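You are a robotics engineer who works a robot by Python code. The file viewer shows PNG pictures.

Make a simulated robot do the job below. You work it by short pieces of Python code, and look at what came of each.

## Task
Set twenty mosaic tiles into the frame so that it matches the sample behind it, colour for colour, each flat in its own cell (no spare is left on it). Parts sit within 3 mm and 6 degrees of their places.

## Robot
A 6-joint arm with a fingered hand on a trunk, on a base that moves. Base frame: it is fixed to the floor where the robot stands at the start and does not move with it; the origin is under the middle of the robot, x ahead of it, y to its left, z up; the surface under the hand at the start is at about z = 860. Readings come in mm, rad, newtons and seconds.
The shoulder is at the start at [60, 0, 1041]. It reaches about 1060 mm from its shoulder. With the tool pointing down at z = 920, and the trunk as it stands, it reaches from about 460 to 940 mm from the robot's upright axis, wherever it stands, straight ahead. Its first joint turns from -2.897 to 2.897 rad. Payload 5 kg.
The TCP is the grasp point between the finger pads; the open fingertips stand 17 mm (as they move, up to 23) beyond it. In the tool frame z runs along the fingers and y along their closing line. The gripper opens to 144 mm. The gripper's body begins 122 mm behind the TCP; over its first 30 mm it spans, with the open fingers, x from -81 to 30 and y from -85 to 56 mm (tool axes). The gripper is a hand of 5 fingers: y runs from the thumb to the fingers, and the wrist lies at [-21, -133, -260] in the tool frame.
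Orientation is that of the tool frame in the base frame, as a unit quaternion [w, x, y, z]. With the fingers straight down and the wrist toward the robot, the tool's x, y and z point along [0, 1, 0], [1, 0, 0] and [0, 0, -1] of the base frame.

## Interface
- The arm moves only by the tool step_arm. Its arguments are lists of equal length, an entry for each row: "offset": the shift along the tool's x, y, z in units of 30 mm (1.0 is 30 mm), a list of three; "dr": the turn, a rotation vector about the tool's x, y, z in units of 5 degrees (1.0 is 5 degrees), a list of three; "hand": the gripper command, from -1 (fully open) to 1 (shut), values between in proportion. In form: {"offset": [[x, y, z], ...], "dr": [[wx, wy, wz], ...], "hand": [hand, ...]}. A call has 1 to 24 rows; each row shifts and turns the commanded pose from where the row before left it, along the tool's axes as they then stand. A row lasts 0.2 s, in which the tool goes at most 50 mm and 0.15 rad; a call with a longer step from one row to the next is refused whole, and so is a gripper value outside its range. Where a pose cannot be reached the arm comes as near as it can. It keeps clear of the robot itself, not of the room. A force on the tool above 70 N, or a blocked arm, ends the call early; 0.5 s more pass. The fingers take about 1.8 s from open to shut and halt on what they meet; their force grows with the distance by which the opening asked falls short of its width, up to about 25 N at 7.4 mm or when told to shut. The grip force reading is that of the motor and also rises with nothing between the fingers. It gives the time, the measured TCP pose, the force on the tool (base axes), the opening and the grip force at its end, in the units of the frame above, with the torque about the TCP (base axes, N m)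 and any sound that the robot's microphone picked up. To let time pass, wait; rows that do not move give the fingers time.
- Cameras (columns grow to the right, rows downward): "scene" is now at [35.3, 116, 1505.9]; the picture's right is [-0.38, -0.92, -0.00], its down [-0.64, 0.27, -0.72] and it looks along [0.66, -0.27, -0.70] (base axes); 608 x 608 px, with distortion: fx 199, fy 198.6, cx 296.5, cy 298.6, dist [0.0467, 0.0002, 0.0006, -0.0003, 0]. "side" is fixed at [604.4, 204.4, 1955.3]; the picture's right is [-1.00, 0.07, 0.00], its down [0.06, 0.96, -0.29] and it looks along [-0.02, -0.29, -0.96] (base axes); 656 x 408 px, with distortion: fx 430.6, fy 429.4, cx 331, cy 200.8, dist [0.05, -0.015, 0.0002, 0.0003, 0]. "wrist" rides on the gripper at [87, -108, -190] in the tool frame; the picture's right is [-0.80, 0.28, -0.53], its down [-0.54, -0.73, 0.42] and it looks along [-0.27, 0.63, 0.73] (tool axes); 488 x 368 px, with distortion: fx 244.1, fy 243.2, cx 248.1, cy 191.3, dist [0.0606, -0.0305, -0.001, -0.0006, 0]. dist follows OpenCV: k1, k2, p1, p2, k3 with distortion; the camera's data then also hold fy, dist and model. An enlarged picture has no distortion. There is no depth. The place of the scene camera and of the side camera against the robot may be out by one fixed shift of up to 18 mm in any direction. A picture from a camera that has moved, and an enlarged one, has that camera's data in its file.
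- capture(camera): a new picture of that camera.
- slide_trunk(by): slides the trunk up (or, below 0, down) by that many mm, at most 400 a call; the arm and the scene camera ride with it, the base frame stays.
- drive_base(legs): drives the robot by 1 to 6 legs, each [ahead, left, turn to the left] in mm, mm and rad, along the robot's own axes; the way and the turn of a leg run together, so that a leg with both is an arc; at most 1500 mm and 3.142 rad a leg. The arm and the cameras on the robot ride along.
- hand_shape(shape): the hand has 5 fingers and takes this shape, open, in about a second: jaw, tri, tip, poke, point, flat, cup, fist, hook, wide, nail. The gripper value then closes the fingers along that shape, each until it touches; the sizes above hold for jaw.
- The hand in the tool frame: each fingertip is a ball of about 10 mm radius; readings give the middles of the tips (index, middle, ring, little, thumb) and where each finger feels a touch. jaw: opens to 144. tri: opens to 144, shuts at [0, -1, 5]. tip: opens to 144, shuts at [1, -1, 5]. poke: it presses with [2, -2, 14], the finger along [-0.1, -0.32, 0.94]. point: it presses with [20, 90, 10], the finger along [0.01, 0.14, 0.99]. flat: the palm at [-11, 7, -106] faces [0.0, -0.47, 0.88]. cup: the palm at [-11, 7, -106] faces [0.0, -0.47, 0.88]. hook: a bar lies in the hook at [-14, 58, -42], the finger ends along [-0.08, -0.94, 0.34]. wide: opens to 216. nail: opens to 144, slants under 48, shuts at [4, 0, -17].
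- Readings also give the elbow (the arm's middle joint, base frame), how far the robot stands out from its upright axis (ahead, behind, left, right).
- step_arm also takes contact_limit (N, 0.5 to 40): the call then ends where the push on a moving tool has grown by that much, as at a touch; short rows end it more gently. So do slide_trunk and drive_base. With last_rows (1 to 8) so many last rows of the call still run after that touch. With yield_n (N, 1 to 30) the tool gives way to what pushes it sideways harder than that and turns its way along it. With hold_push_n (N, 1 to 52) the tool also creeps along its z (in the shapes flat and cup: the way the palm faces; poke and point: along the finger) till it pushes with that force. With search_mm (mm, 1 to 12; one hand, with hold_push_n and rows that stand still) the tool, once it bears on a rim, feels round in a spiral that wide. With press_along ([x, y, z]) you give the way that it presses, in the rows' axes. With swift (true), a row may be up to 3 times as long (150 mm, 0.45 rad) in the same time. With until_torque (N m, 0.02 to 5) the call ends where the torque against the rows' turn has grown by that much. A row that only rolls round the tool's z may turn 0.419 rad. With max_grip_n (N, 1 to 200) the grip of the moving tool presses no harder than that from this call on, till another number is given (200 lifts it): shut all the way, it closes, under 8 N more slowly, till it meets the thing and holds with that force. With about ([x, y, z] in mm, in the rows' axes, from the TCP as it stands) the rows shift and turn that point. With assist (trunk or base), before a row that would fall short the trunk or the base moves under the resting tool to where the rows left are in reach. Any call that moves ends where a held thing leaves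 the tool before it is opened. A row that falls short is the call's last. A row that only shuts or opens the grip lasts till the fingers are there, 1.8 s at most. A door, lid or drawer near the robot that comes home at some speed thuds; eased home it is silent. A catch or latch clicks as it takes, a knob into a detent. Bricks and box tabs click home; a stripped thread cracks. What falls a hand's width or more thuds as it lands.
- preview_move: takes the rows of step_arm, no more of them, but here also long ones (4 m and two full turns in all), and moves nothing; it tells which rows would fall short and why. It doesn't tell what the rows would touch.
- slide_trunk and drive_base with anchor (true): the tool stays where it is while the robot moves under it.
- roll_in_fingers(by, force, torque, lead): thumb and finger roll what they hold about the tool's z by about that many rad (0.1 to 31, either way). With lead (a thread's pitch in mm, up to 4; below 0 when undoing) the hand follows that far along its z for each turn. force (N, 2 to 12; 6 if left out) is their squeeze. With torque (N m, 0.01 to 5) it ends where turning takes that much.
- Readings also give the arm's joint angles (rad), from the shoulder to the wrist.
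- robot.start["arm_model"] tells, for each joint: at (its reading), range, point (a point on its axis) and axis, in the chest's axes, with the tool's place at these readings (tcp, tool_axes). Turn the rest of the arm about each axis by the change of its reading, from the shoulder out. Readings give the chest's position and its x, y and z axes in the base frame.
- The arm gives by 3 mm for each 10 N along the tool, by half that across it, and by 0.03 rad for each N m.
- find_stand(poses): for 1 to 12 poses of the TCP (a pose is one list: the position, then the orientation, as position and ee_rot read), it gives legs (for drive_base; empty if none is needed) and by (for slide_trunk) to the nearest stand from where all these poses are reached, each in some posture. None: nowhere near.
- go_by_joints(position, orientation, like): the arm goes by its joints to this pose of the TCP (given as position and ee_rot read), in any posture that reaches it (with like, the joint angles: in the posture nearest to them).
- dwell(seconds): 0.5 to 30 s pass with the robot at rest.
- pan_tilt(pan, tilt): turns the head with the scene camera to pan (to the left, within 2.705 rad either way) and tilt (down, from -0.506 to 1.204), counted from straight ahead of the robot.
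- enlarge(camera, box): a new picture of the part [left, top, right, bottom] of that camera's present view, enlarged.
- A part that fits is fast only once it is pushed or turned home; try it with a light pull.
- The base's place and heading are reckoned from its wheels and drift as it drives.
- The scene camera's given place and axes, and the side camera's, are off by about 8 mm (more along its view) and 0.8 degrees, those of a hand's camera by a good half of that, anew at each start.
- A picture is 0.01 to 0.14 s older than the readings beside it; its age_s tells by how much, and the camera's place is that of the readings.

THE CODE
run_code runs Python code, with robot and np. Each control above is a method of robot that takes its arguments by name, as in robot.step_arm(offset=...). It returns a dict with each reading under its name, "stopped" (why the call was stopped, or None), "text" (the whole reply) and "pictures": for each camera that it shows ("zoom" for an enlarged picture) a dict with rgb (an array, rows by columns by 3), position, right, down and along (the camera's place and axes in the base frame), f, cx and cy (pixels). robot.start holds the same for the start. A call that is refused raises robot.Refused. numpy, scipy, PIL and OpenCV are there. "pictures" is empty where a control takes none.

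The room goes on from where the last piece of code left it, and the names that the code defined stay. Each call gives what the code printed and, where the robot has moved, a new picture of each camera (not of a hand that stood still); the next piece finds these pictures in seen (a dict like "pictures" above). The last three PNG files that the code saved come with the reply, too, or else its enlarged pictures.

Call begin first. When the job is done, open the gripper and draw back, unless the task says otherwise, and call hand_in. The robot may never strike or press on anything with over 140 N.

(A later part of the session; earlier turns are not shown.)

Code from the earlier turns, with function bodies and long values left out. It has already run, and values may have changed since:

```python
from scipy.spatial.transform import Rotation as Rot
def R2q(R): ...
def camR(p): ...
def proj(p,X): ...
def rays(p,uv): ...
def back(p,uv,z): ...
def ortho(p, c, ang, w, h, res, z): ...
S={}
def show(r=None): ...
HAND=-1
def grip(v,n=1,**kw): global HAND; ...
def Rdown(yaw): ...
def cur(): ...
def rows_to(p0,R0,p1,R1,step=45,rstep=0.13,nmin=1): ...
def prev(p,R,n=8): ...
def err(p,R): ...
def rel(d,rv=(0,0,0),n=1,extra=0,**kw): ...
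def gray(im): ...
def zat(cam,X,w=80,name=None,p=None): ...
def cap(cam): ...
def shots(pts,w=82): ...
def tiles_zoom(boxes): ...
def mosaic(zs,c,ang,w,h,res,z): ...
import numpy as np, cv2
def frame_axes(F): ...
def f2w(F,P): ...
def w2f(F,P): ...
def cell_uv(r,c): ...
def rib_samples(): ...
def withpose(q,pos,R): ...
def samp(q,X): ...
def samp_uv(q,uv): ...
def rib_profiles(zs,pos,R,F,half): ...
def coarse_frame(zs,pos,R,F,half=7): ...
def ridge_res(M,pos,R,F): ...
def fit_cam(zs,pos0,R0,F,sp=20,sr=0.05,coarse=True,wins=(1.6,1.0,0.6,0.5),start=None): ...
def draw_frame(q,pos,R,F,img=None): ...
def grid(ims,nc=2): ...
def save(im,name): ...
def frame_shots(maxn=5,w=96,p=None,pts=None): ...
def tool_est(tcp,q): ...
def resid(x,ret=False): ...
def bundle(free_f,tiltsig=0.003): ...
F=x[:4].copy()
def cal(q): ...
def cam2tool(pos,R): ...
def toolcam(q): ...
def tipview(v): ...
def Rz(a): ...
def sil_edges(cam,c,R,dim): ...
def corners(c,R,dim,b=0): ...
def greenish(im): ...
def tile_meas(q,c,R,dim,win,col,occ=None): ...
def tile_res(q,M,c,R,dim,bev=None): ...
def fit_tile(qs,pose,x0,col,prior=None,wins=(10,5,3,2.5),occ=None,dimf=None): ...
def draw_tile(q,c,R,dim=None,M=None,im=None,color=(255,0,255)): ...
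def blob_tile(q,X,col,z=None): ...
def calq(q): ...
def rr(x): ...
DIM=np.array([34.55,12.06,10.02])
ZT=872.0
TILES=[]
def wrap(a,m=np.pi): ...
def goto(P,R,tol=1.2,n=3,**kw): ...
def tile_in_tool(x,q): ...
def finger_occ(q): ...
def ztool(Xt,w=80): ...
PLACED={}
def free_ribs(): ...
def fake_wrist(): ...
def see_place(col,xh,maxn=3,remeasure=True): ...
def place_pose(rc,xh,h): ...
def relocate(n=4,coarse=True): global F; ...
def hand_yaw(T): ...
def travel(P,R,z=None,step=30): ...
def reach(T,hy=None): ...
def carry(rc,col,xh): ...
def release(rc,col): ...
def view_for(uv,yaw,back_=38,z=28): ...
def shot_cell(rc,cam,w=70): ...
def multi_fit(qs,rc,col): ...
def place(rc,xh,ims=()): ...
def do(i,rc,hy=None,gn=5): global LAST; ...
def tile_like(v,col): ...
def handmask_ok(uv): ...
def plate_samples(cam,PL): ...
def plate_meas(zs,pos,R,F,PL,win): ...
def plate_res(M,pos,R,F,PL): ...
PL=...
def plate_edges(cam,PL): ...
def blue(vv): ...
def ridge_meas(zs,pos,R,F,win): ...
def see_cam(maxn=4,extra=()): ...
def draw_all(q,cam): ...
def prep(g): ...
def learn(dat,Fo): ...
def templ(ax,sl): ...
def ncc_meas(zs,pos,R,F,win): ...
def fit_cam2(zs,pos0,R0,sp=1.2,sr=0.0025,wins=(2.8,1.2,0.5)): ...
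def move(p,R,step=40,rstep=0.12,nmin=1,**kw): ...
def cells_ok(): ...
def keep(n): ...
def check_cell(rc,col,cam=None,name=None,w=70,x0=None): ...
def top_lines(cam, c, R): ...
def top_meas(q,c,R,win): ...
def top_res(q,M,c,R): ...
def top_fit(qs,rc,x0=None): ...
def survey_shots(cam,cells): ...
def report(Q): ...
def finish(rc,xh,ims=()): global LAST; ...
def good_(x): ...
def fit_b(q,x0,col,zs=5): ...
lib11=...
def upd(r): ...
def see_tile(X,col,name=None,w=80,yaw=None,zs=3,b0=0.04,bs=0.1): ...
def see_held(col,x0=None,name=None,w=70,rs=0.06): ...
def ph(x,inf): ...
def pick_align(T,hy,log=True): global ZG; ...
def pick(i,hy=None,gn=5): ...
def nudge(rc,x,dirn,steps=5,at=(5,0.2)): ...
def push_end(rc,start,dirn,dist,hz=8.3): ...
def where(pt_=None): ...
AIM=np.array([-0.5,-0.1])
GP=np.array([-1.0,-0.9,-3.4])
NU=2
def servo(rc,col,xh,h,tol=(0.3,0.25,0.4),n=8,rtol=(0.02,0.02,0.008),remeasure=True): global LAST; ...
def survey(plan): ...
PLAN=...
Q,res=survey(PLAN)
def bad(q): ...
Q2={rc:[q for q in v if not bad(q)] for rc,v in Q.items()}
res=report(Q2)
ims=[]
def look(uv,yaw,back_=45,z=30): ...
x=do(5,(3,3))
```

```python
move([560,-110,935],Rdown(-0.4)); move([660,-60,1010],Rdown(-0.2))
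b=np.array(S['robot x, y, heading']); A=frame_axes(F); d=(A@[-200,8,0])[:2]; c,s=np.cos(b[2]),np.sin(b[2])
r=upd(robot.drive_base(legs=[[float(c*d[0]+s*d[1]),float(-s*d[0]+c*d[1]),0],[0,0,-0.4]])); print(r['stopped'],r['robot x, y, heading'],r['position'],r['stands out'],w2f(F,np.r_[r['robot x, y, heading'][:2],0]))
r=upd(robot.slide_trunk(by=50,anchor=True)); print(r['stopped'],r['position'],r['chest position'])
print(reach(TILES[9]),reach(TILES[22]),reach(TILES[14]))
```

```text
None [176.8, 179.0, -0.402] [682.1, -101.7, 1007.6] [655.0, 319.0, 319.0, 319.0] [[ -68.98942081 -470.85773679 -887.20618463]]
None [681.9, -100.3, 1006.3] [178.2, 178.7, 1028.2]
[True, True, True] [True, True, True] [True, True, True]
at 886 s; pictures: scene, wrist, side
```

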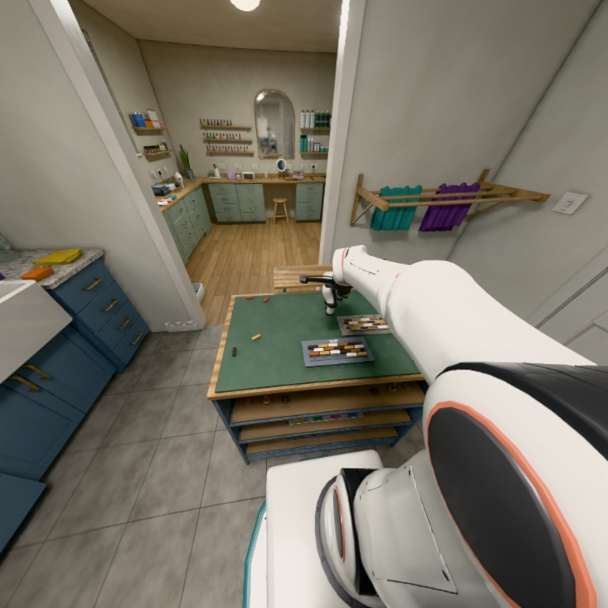

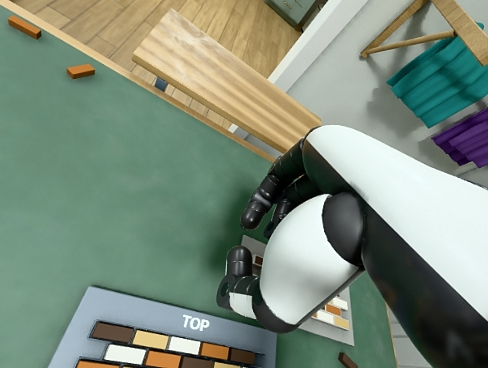

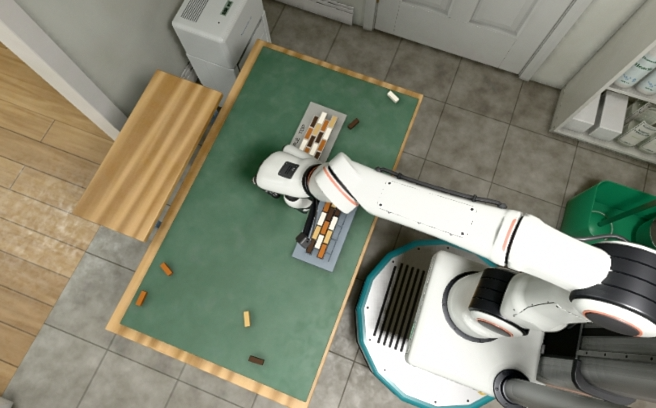

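```python
def relocate2(views_):
    global F
    Fs=[]
    for uv,yaw in views_:
        R=Rdown(yaw); P=f2w(F,[[uv[0],uv[1],42]])[0]-R@[45,5,0]
        if 'every row' not in prev(P,R,8)['text']: print('no reach',uv); continue
        move(P,R); grip(HAND,2); _,_,inf=see_cam(6); zs=inf['zs']; p0,R0=cal(zs[0]); pos=p0.copy()
        for win in (9,3):
            Mp=plate_meas(zs,pos,R0,F,PL,win); k=Mp[:,3]; e=plate_res(Mp,pos,R0,F,PL); d=np.zeros(3)
            if (k==3).sum()>3: d[1]=-np.median(e[k==3])
            if (k<2).sum()>3: d[0]=-np.median((e*(k%2*2-1))[k<2])
            pos=pos+frame_axes(F)@d
        pos,Rc,inf=fit_cam2(zs,pos,R0,sp=3,sr=0.006)
        dR=R0@Rc.T; rv=Rot.from_matrix(dR).as_rotvec(); c=p0+dR@(np.r_[F[:2],F[3]]-pos); Fi=np.array([c[0],c[1],F[2]+rv[2],c[2]]); print(Fi.round(3),rv.round(4),inf['n'],inf.get('tot'),round(inf['rms'],3),S['joint angles'])
        if inf['n']>50: Fs.append(Fi)
    Fn=np.mean(Fs,0)
    for T in TILES:
        T['X']=f2w(Fn,w2f(F,T['X']))[0]; T['yaw']+=Fn[2]-F[2]
    F=Fn; return zs,(p0,R0)
zs,cam=relocate2([((10,0),-0.43),((30,5),-0.35),((0,10),-0.3),((20,-5),-0.43)]); print(F); cells_ok()
save(grid([draw_all(q,cam) for q in zs],3),'a.png')
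```

```text
[576.42  -78.021  -0.432 887.379] [-0.0004 -0.0012  0.0029] 109 110 0.072 [0.539, -0.265, 0.0, 2.41, 0.508, 0.586, -1.162]
[576.448 -77.814  -0.433 887.28 ] [-0.0006 -0.0033  0.0026] 96 96 0.08 [0.593, -0.194, 0.0, 2.351, 0.571, 0.654, -1.36]
[577.508 -77.942  -0.431 887.822] [-0.0003 -0.0033  0.0038] 97 97 0.073 [0.524, -0.202, 0.0, 2.358, 0.562, 0.644, -1.333]
[577.083 -78.816  -0.431 887.574] [-0.0016 -0.0025  0.0045] 101 101 0.071 [0.564, -0.267, 0.0, 2.412, 0.51, 0.604, -1.19]
[576.86501117 -78.14811808  -0.43181885 887.5136764 ]
(3, 0) [False, True, False, True, False, True]
(3, 1) [False, True, False, True, False, True]
(3, 2) [False, True, True, True, True, True]
at 891 s; pictures: scene, wrist, side, a.png
```

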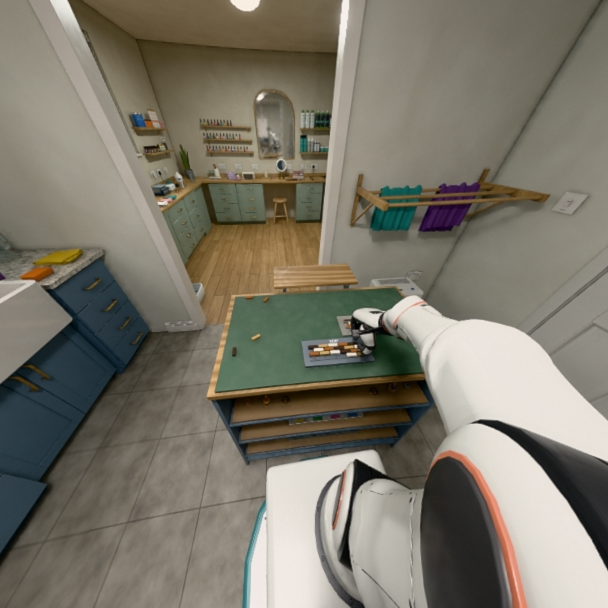

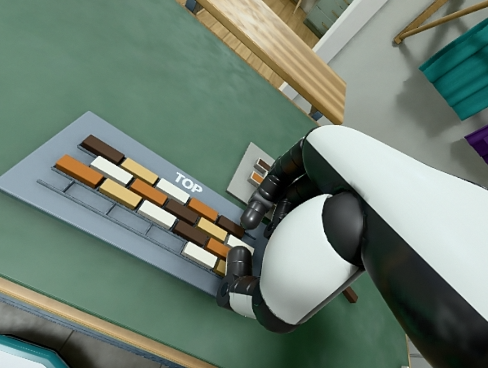

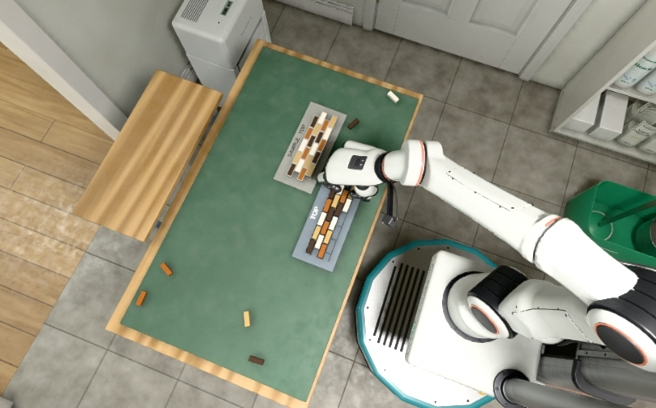

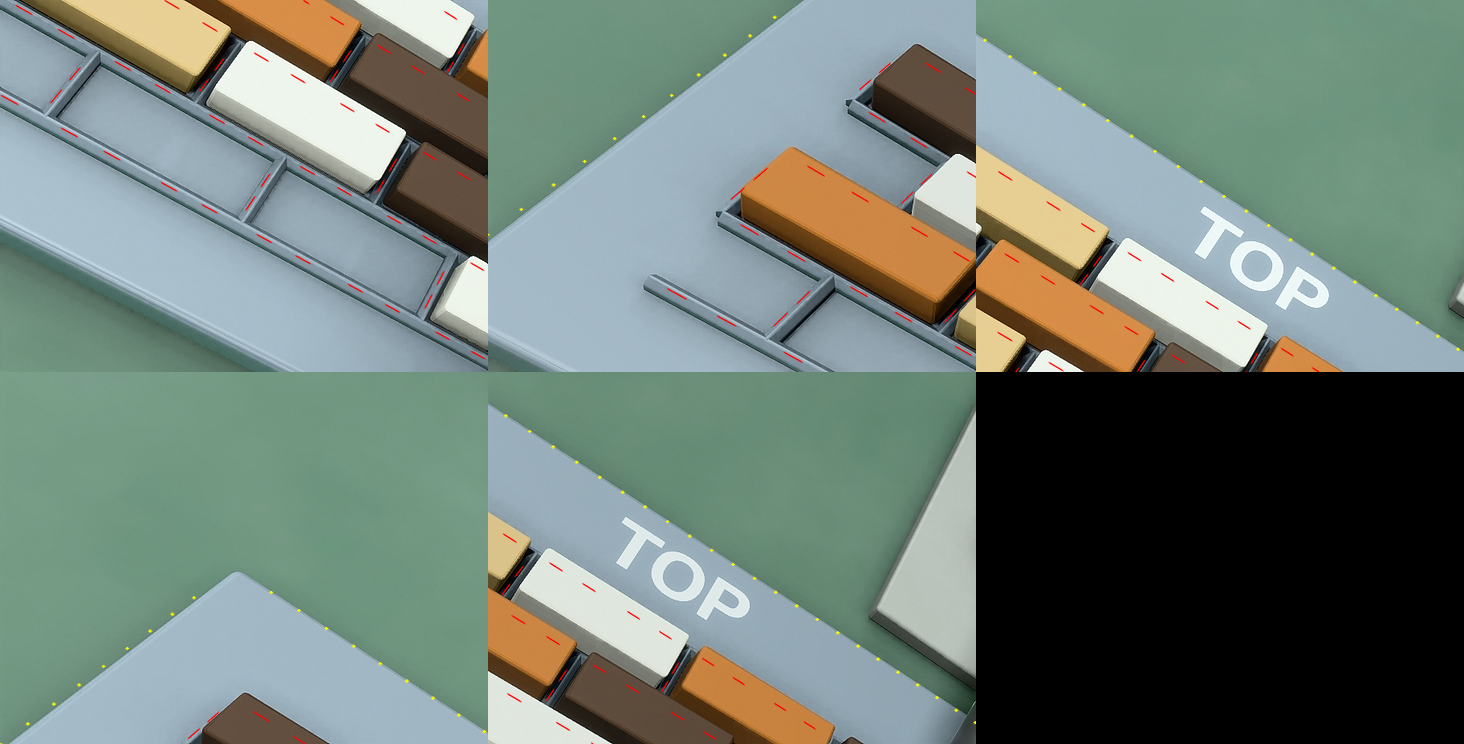

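```python
move([640,-90,950],Rdown(-0.4))
P,R=place_pose((3,1),np.r_[GP,0,0,0],1); print(prev(P,R,6)['text'][:300])
r=upd(robot.slide_trunk(by=-55,anchor=True)); print(r['stopped'],r['chest position'])
cells_ok(); print(prev(P,R,6)['text'][:300]); print(reach(TILES[9]),reach(TILES[22]),reach(TILES[14]))
```

```text
would fall short: row 6 (row 6: joint 3 at its end (1 is at the shoulder); short by 10.0 mm and 0.0 rad; the last pose is in reach with the trunk moved by -50.0 mm; with assist the robot looks for a place from which the rows are in reach)
fingertips at the last pose, as now bent (base frame): [[588.
None [177.6, 179.1, 974.6]
every row is in reach
fingertips at the last pose, as now bent (base frame): [[588.0, -47.0, 905.0], [558.0, -52.0, 957.0], [545.0, -71.0, 969.0], [536.0, -85.0, 978.0], [549.0, -31.0, 907.0]]
[True, True, True] [True, True, True] [True, True, True]
at 893 s; pictures: scene, wrist, side
```

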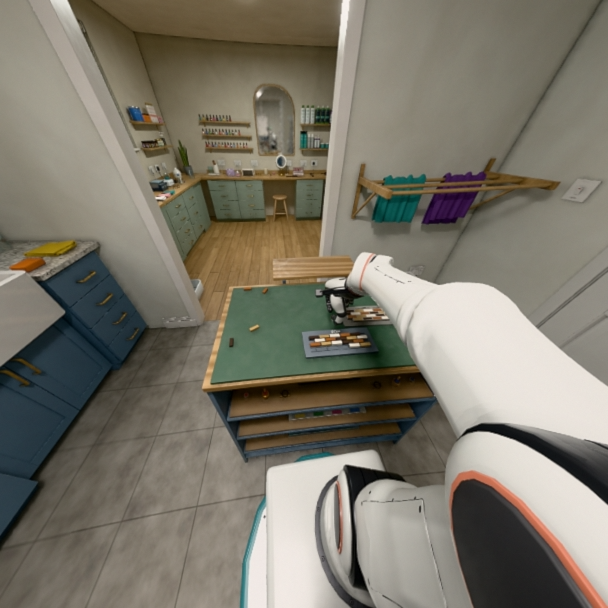

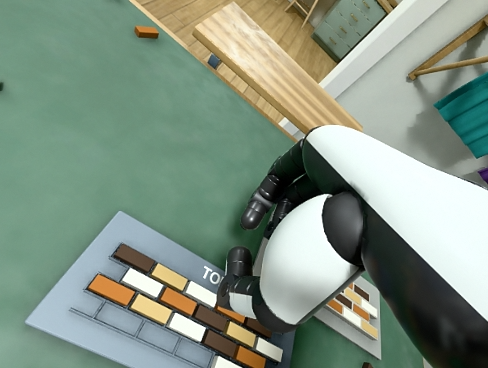

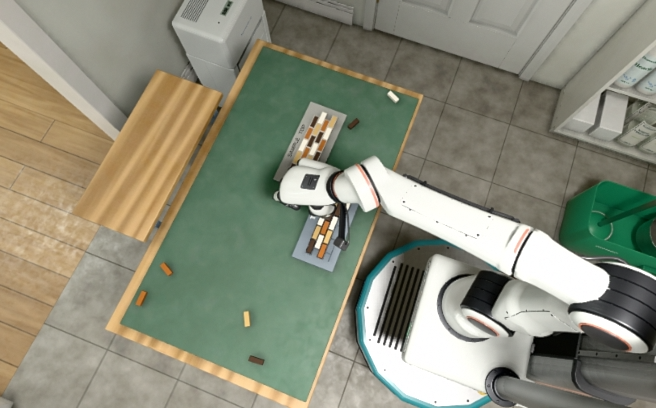

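```python
x=do(9,(3,2)); print(good_(x))
```

```text
seen [992.194  22.391 877.982   2.256   0.019] [31.67 -0.91 12.83] 0.4 70 0.014
  felt at -11.28 force 1.25 bias 0.004 866.4 [[9.0, 15.3, -5.4], None, None, None, None]
  off [-0.42 -0.21 -0.88] 0.4 57 0.006
  off [-0.44  0.09  0.41] 0.3 56 0.011
  off [-0.45  0.05  0.28] 0.4 56 0.011
  held [-1.51 -1.67 -3.31] [-0.9 -0.8 -2.3] b 0.035 48 48 0.019 gap 2.5 5.0
  ZG -3.32 touch [[-0.5, 4.1, -5.8], None, None, None, [-3.8, -8.0, -5.5]]
  need [ 0.06 -0.16 -3.76] [-0.1  2.6 -0.5] | cam 74 13 35 0.088 [-0.   0.7  0.9] | held [-1.8 -1.6 -3.3] [-1.  -3.2 -2.8] 41 41 0.03 [-0.03, 0.06, 0.19]
  need [ 0.42 -0.68 -0.27] [-0.4 -0.1 -0.5] | cam 78 15 35 0.083 [-0.1 -0.7  0.3] | held [-1.8 -1.5 -3.3] [-0.9 -3.2 -2.8] 48 48 0.02 [0.08, -0.18, -0.09]
  need [ 0.42 -0.68 -9.25] [-0.4 -0.1 -0.5] | cam 78 15 35 0.083 [-0.1 -0.7  0.3] | held [-1.8 -1.5 -3.3] [-0.9 -3.2 -2.9] 47 47 0.02 [0.08, -0.18, -0.09]
  need [-0.28  0.21  0.13] [-0.5 -0.1 -0.6] | cam 78 15 36 0.094 [ 0.3 -0.5 -0.1] | held [-1.8 -1.5 -3.3] [-1.1 -3.2 -2.9] 48 48 0.01 [0.35, -0.26, -0.05]
  eased 1.7 2.6
  need [-0.7   0.24  0.11] [-3.7  0.4 -0.9] | cam 92 16 49 0.087 [ 0.1 -0.3 -0.2] | held [-2.2 -1.6 -3.3] [-4.2 -3.6 -3.3] 51 51 0.01 [-0.24, -0.07, 0.16]
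  need [-0.1  -0.03 -0.21] [-1.   0.7  2. ] | cam 79 15 37 0.078 [-0.1 -0.5 -0.2] | held [-1.9 -1.6 -3.3] [-5.5 -3.7 -1.1] 50 50 0.02 [0.24, 0.07, -0.02]
  need [ 0.48 -0.51 -0.21] [-0.4  1.1  0.6] | cam 78 16 37 0.083 [ 0.2  0.1 -0.2] | held [-1.9 -1.4 -3.3] [-4.8 -4.1 -0.6] 50 50 0.02 [0.03, 0.32, -0.04]
  need [-0.4  -0.6   0.13] [-0.1  1.1  0.1] | cam 80 16 37 0.082 [0.5 0.  1. ] | held [-1.9 -1.4 -3.3] [-4.6 -4.  -0.7] 50 50 0.02 [-0.11, 0.35, 0.14]
  need [-0.05  0.25 -0.52] [-0.1  1.1  0.1] | cam 76 15 37 0.076 [ 0.6 -0.4  0.5] | held [-1.9 -1.3 -3.3] [-4.6 -4.  -0.7] 50 50 0.02 [0.51, -0.11, -0.24]
  open 14.1 None [-0.19, -0.11, 0.05]
  cell (3, 2) O off [-0.01  0.17 -0.1 ] [-3.8 -1.  -1.1] apparent top shift [-0.12  0.44] 90 90 0.053
True
at 931 s; pictures: scene, wrist, side, held.png
```

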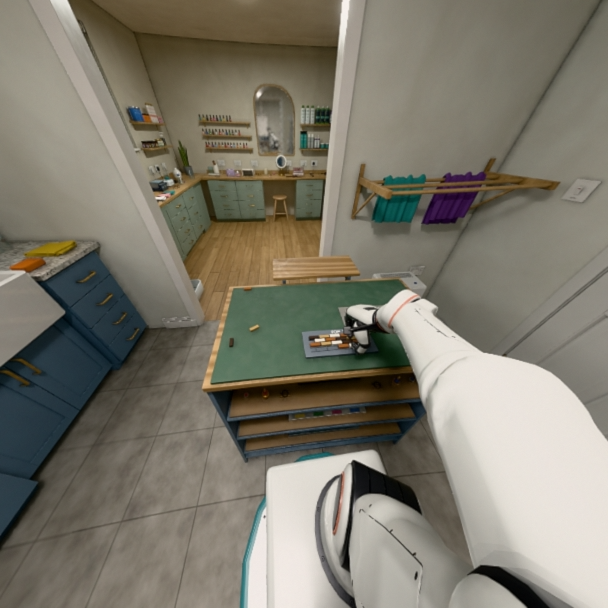

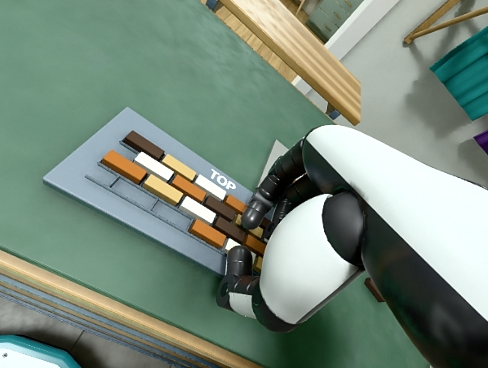

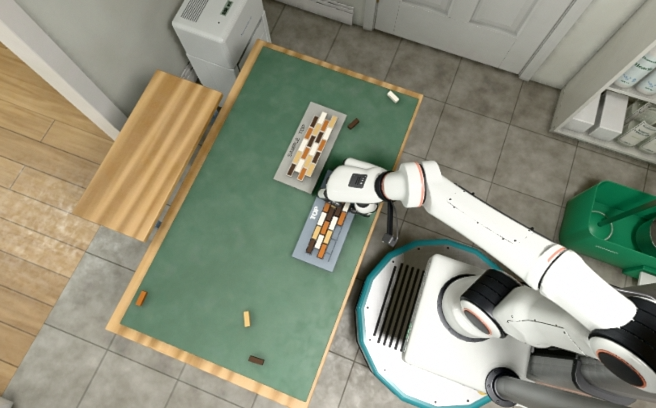

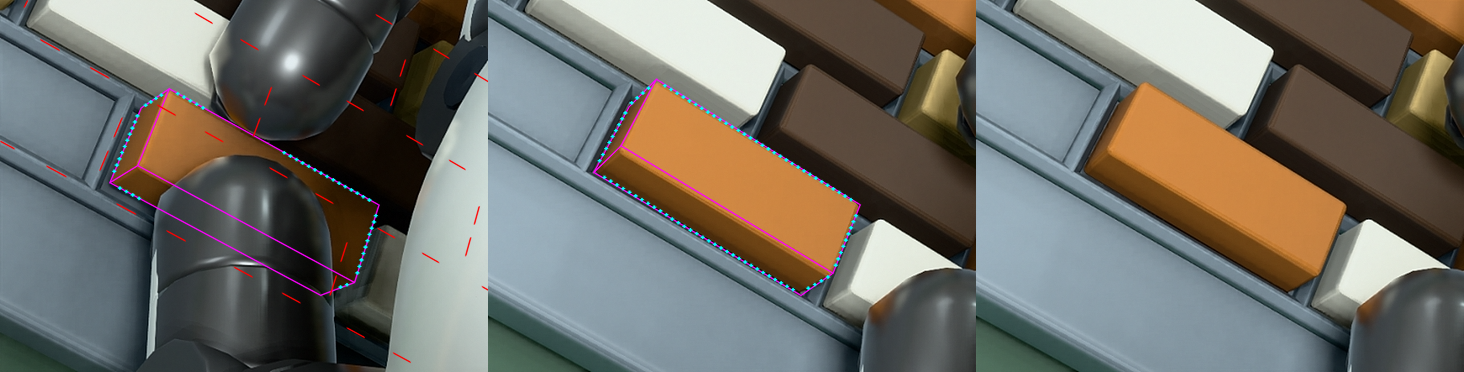

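```python
exec(lib11.replace('zt+6.85','zt+6.9'))
print(hand_yaw(TILES[22]))
x=do(22,(3,1)); print(good_(x))
```

```text
1.2510409418823873
  seen [772.556 249.483 877.739   2.791   0.015] [33.57 -1.2  13.04] -2.0 71 0.011
Traceback (most recent call last):
  File "code79", line 3, in <module>
    x=do(22,(3,1)); print(good_(x))
  File "code42", line 16, in do
    xh,ims=pick(i,hy,gn); LAST=xh; return place(rc,xh,ims)
           ~~~~^^^^^^^^^
AssertionError
at 940 s; pictures: scene, wrist, side, 2949_zoom.png, 2952_zoom.png
```

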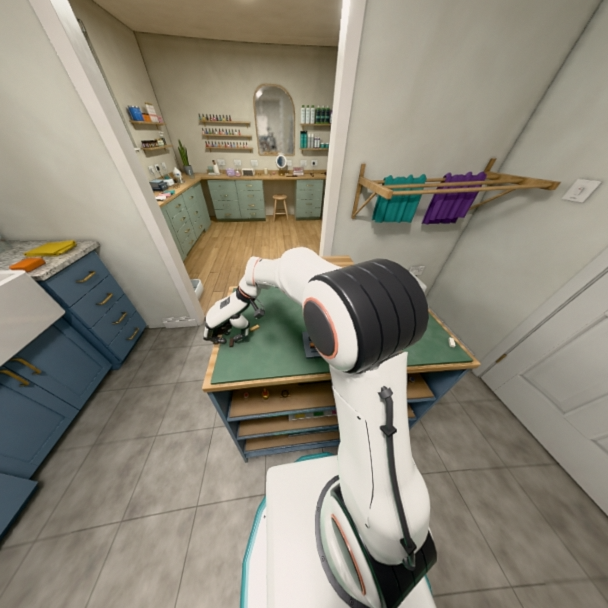

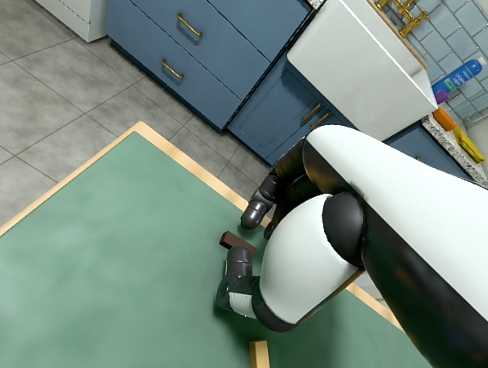

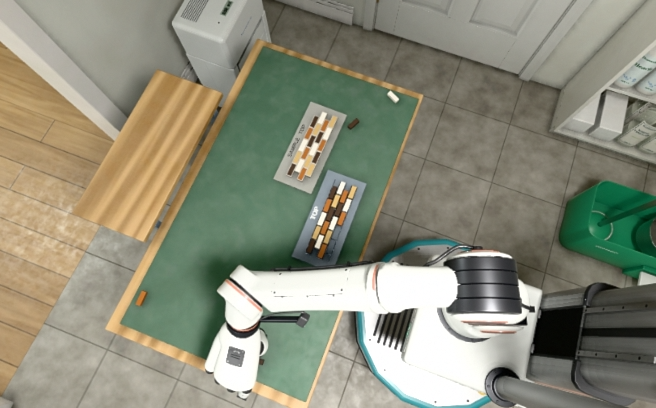

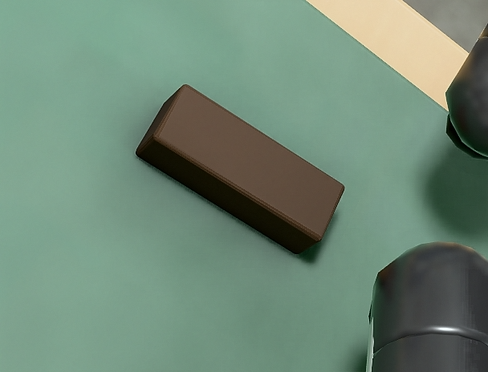

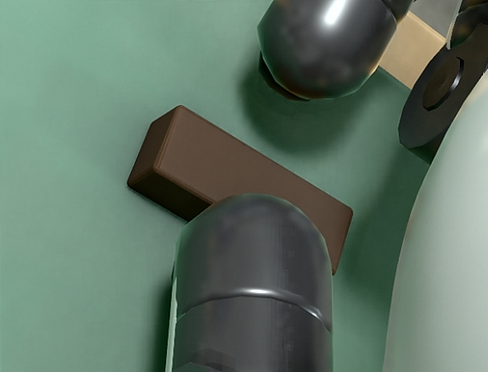

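```python
T=TILES[22]; x,inf=see_tile(T['X'],'B',yaw=T['yaw'],zs=2.0); print(x.round(3),tile_in_tool(x,inf['q']),inf['n'],inf['tot'],inf['rms'],S['position'],S['force']); save(inf['im'],'a.png')
```

```text
[773.638 251.747 876.789   2.796   0.005] (array([-0.08495159,  2.92304052,  0.39340911]), np.float64(0.004424919521178072)) 11 11 0.0115246715042004 [772.9, 249.3, 877.8] [0.2, 0.2, 0.0]
at 940 s; pictures: a.png
```

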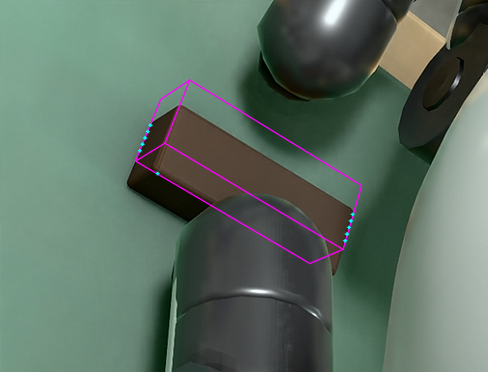

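```python
def see_tile(X,col,name=None,w=80,yaw=None,zs=3,b0=0.04,bs=0.1):
    pt,Rt=cur(); q=calq(ztool(Rt.T@(X-pt),w))
    if yaw is None: b,cst=blob_tile(q,X,col); b=np.r_[b[:2],ZT+DIM[2]/2,b[2]]
    else: b=np.r_[X,yaw]
    best=None
    for o in ([0,0],[0,-2.5],[0,2.5],[2.5,0],[-2.5,0],[2.5,2.5],[2.5,-2.5],[-2.5,2.5],[-2.5,-2.5]):
        st=np.r_[b[:3]+Rt@np.r_[o,0],b[3],b0]
        x,inf=fit_tile([q],lambda x:(x[:3],Rz(x[3])),st,col,prior=lambda x:[(x[2]-b[2])/zs,(x[4]-b0)/bs],occ=finger_occ,wins=(12,8,5,3,2.5),dimf=lambda x:DIM+2*x[4])
        if best is None or inf['n']>best[1]['n']: best=(x,inf)
        if inf['n']>=46 and inf['rms']<0.05: break
    x,inf=best; inf['q']=q; inf['im']=draw_tile(q,x[:3],Rz(x[3]),None,inf['Ms'][0])
    return x,inf
x,inf=see_tile(T['X'],'B',yaw=T['yaw'],zs=2.0); print(x.round(3),tile_in_tool(x,inf['q']),inf['n'],inf['tot'],inf['rms'])
rel([0,0,16],n=2)
x=do(22,(3,1)); print(good_(x))
```

```text
[771.997 247.48  877.008   2.792   0.   ] (array([-0.00755576, -1.64810613,  0.17648716]), np.float64(0.0010828577973982512)) 53 53 0.013544893097576286
  seen [773.048 248.234 876.424   2.791   0.014] [30.63 -1.18 15.11] 0.1 70 0.011
  felt at -10.73 force 0.98 bias 0.006 866.0 [[8.8, 15.3, -5.4], None, None, None, None]
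  off [ 0.07 -0.64 -0.35] 0.1 51 0.013
  held [-0.8  -0.47 -4.17] [-0.3 -0.7 -1.1] b 0.022 47 47 0.014 gap 5.8 5.1
  ZG -4.15 touch [[-0.9, 4.6, -7.0], None, None, None, [-1.7, -6.6, -7.2]]
  need [-0.54  0.62 -4.03] [ 0.   1.7 -0.2] | cam 64 18 23 0.077 [-0.2  0.3  0.1] | held [-0.9 -0.5 -4.2] [-0.2 -2.2 -1.1] 47 47 0.01 [0.23, 0.26, -0.14]
  need [-1.61  0.24 -1.15] [-3.6  0.5 -0.3] | cam 83 18 43 0.066 [ 0.4 -0.  -0.3] | held [-1.2 -0.7 -4.2] [-4.1 -2.7 -1.3] 48 48 0.01 [-0.02, -0.11, -0.21]
  need [ 0.54  0.26 -0.14] [ 0.1  0.6 -0.3] | cam 83 17 41 0.069 [ 0.4  0.5 -0. ] | held [-1.2 -0.7 -4.2] [-3.9 -2.9 -1.3] 47 47 0.01 [-0.21, -0.18, 0.06]
  need [ 0.54  0.27 -8.34] [ 0.1  0.6 -0.3] | cam 83 17 41 0.069 [ 0.4  0.5 -0. ] | held [-1.2 -0.7 -4.2] [-3.8 -2.9 -1.3] 46 46 0.01 [-0.21, -0.18, 0.06]
  need [-0.11 -0.1  -1.41] [1.4 0.9 0.1] | cam 82 18 41 0.058 [-0.1  0.4 -0.8] | held [-1.3 -0.7 -4.1] [-2.6 -3.2 -0.9] 33 33 0.01 [0.16, 0.23, -0.21]
  need [ 0.31 -0.36  0.04] [ 0.6  0.7 -0.1] | cam 85 18 43 0.065 [ 0.8  0.3 -0.2] | held [-1.3 -0.6 -4.2] [-3.3 -3.1 -1.1] 35 35 0.01 [-0.03, 0.03, -0.18]
  eased 1.9 5.5
  need [-0.03 -0.73  0.05] [ 5.2  0.3 -1.5] | cam 86 18 43 0.068 [ 0.8  0.3 -0.2] | held [-1.6 -0.3 -4.2] [ 1.3 -2.7 -2.5] 37 37 0.01 [-0.15, 0.17, -0.1]
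  need [-0.11 -0.21 -0.01] [ 0.2  0.4 -0.4] | cam 90 15 55 0.066 [ 0.7 -0.   0. ] | held [-1.6 -0.3 -4.1] [ 1.6 -2.9 -2.7] 34 34 0.02 [0.05, 0.26, -0.17]
  open 14.4 None [0.11, 0.01, 0.06]
  cell (3, 1) B off [ 0.16  0.02 -0.14] [ 1.5 -0.1  0.1] apparent top shift [ 0.11 -0.18] 72 72 0.029
True
at 975 s; pictures: scene, wrist, side, held.png
```

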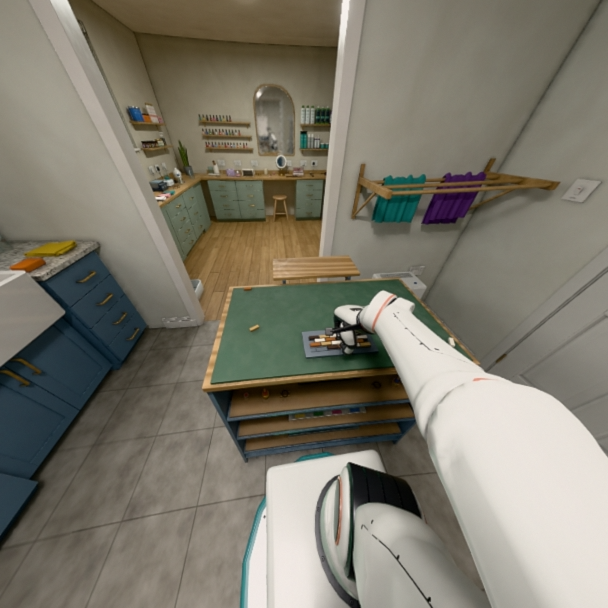

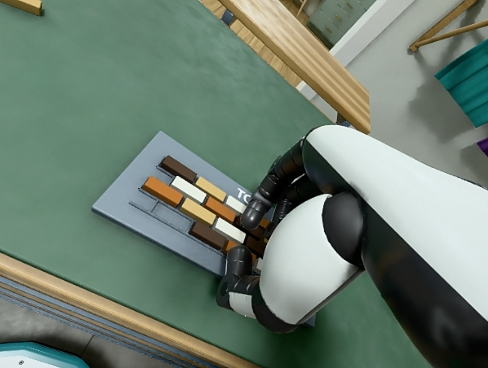

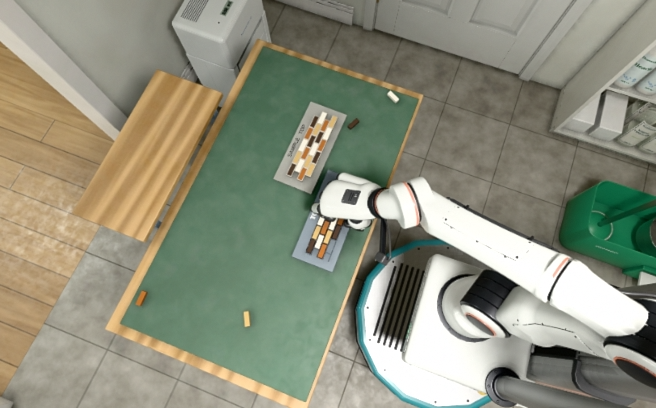

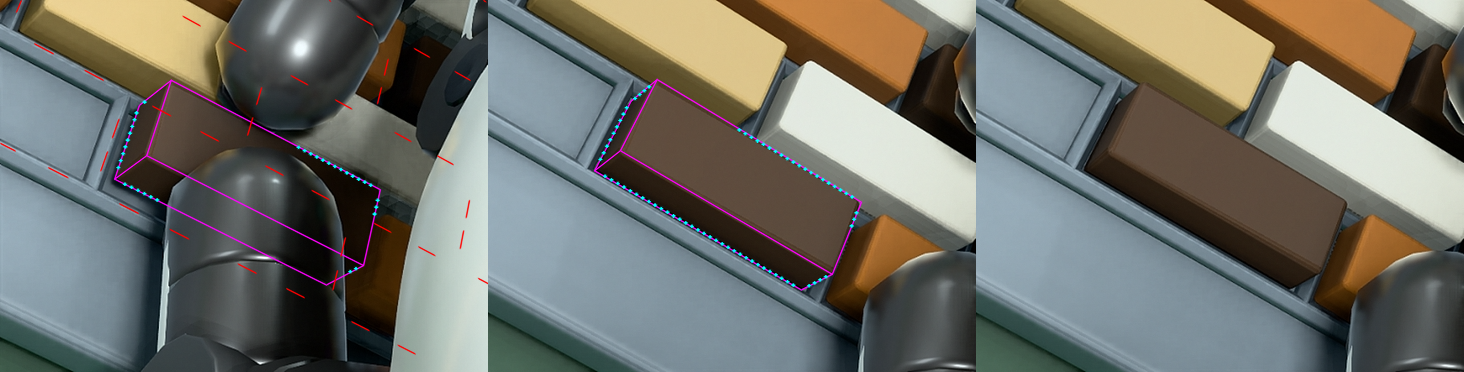

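```python
x=do(14,(3,0)); print(good_(x))
```

```text
seen [794.315 153.712 877.842   1.663   0.041] [31.42 -2.72 13.48] -0.0 70 0.009
  felt at -10.99 force 1.94 bias 0.016 865.7 [[9.2, 15.3, -4.3], None, None, None, None]
  off [ 0.31  0.53 -0.79] 0.2 56 0.012
  off [ 0.41  0.45 -0.83] 0.2 56 0.012
  off [-0.56  0.23  0.2 ] 0.2 54 0.013
  held [-1.71 -0.88 -3.63] [-4.6 -0.2 -4.1] b 0.048 54 54 0.014 gap 4.6 4.6
  ZG -3.6 touch [[-1.5, 4.6, -7.1], None, None, None, [-2.4, -6.9, -7.1]]
  need [-1.06  1.   -3.03] [2.2 6.5 0.5] | cam 37 8 19 0.058 [ 0.   0.3 -0.1] | held [-2.1 -1.5 -3.7] [-2.5 -6.9 -3.1] 36 36 0.01 [-0.18, 0.38, -0.15]
  need [-0.18  0.29  0.09] [0.4 0.9 0.3] | cam 36 9 13 0.07 [ 0.1 -0.7 -0.2] | held [-2.1 -1.5 -3.6] [-2.4 -7.4 -3.2] 31 31 0.01 [0.52, -0.38, 0.08]
  need [-0.18  0.29 -8.58] [0.4 0.9 0.4] | cam 36 9 13 0.071 [ 0.1 -0.7 -0.2] | held [-2.1 -1.5 -3.6] [-2.4 -7.5 -3.1] 30 30 0.01 [0.52, -0.38, 0.08]
  need [-0.17  0.95 -0.56] [0.3 1.1 0.4] | cam 33 9 11 0.074 [ 0.3 -0.6  0.1] | held [-2.1 -1.5 -3.6] [-2.4 -7.7 -3.1] 34 34 0.01 [-0.14, -0.2, 0.33]
  eased 1.9 4.4
  need [ 0.23  0.94 -0.7 ] [-1.4  1.1  5.5] | cam 32 8 11 0.063 [ 0.4 -0.6  0.1] | held [-1.9 -1.5 -3.7] [-4.4 -7.4  1.9] 33 33 0.01 [-0.26, -0.39, 0.09]
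  need [ 0.78 -0.25  0.32] [-0.9  0.9  0.1] | cam 33 9 13 0.056 [ 0.1 -0.4 -0.5] | held [-1.9 -1.5 -3.7] [-4.  -7.5  2. ] 33 33 0.02 [0.04, 0.03, -0.11]
  need [-0.9  -0.77  0.05] [-0.6  1.2 -2.9] | cam 34 9 13 0.044 [ 0.3  0.5 -0.5] | held [-2.3 -0.9 -3.7] [-3.5 -7.8 -1.1] 33 33 0.02 [0.03, 0.25, -0.26]
  need [-0.17 -0.2  -0.4 ] [-0.7  1.3  0.2] | cam 33 9 12 0.054 [-0.1  0.8 -0.2] | held [-2.3 -0.9 -3.7] [-3.6 -7.9 -0.8] 36 36 0.02 [-0.28, -0.21, -0.18]
  open 13.1 None [0.0, -0.12, -0.18]
  cell (3, 0) Y off [ 0.3  -0.04 -0.06] [ 0.1 -0.4  0.1] apparent top shift [ 0.25 -0.07] 90 90 0.023
True
at 1009 s; pictures: scene, wrist, side, held.png
```

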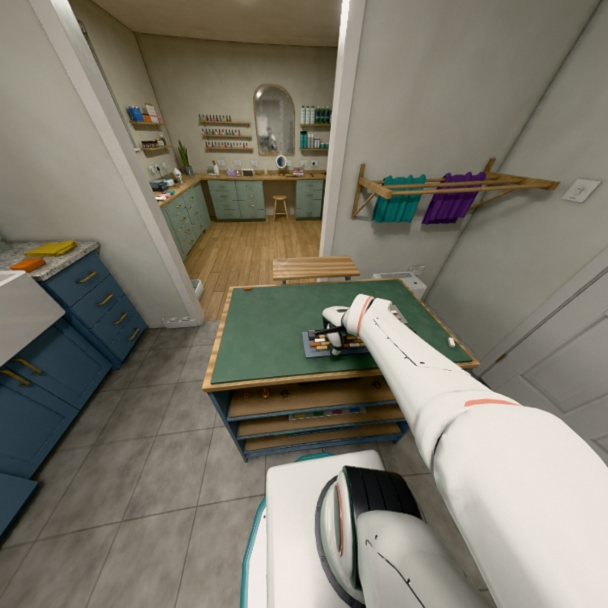

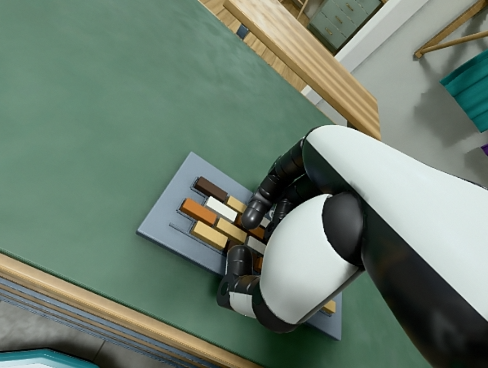

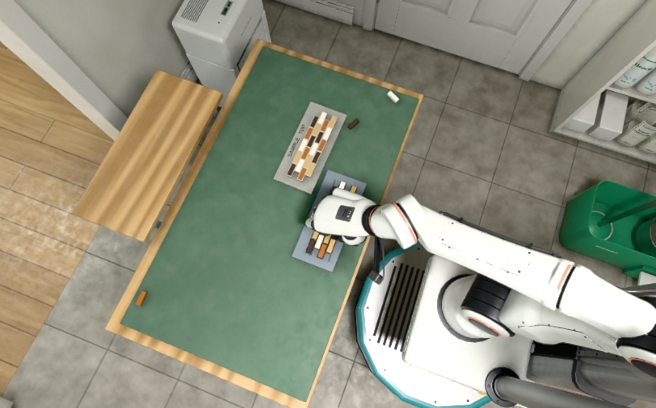

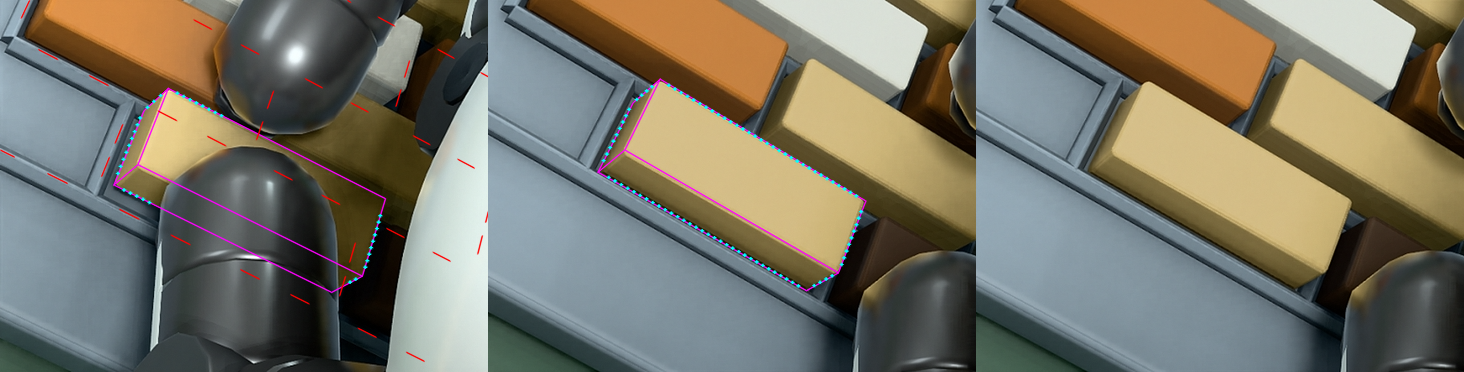

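```python
PLAN=[((-50,10),-0.3),((10,10),-0.43),((10,10),0.45),((90,5),0.3),((60,10),0.0),((100,5),-0.40),((95,15),-0.8),((40,20),-0.85)]
Q,res=survey(PLAN)
```

```text
cam 83 10 52 0.086 [0.08 0.09 0.1 ] [ 0.7 -0.1 -0.2] [ -75. -107.  228.]
  cam 4 0 0 9 [9. 9. 9.] [-0.1 -0.  -0.3] [ -28. -104.  227.]
  cam 2 0 0 9 [9. 9. 9.] [0. 0. 0.] [ 73. -94. 226.]
  cam 3 0 0 9 [9. 9. 9.] [0. 0. 0.] [ 139. -104.  228.]
  cam 3 0 0 9 [9. 9. 9.] [0. 0. 0.] [  71. -112.  229.]
  cam 3 0 0 9 [9. 9. 9.] [0. 0. 0.] [  63. -111.  227.]
  cam 2 0 0 9 [9. 9. 9.] [0. 0. 0.] [ 15. -74. 226.]
  cam 4 0 0 9 [9. 9. 9.] [0. 0. 0.] [-42. -68. 228.]
(0, 0) views 1
(0, 1) views 1
(0, 2) views 0
(0, 3) views 0
(0, 4) views 0
(1, 0) views 1
(1, 1) views 1
(1, 2) views 0
(1, 3) views 0
(1, 4) views 0
(2, 0) views 1
(2, 1) views 1
(2, 2) views 0
(2, 3) views 0
(2, 4) views 0
(3, 0) views 1
(3, 1) views 1
(3, 2) views 0
(3, 3) views 0
(3, 4) views 0
at 1024 s; pictures: scene, wrist, side, 3191_zoom.png, 3192_zoom.png, 3193_zoom.png
```

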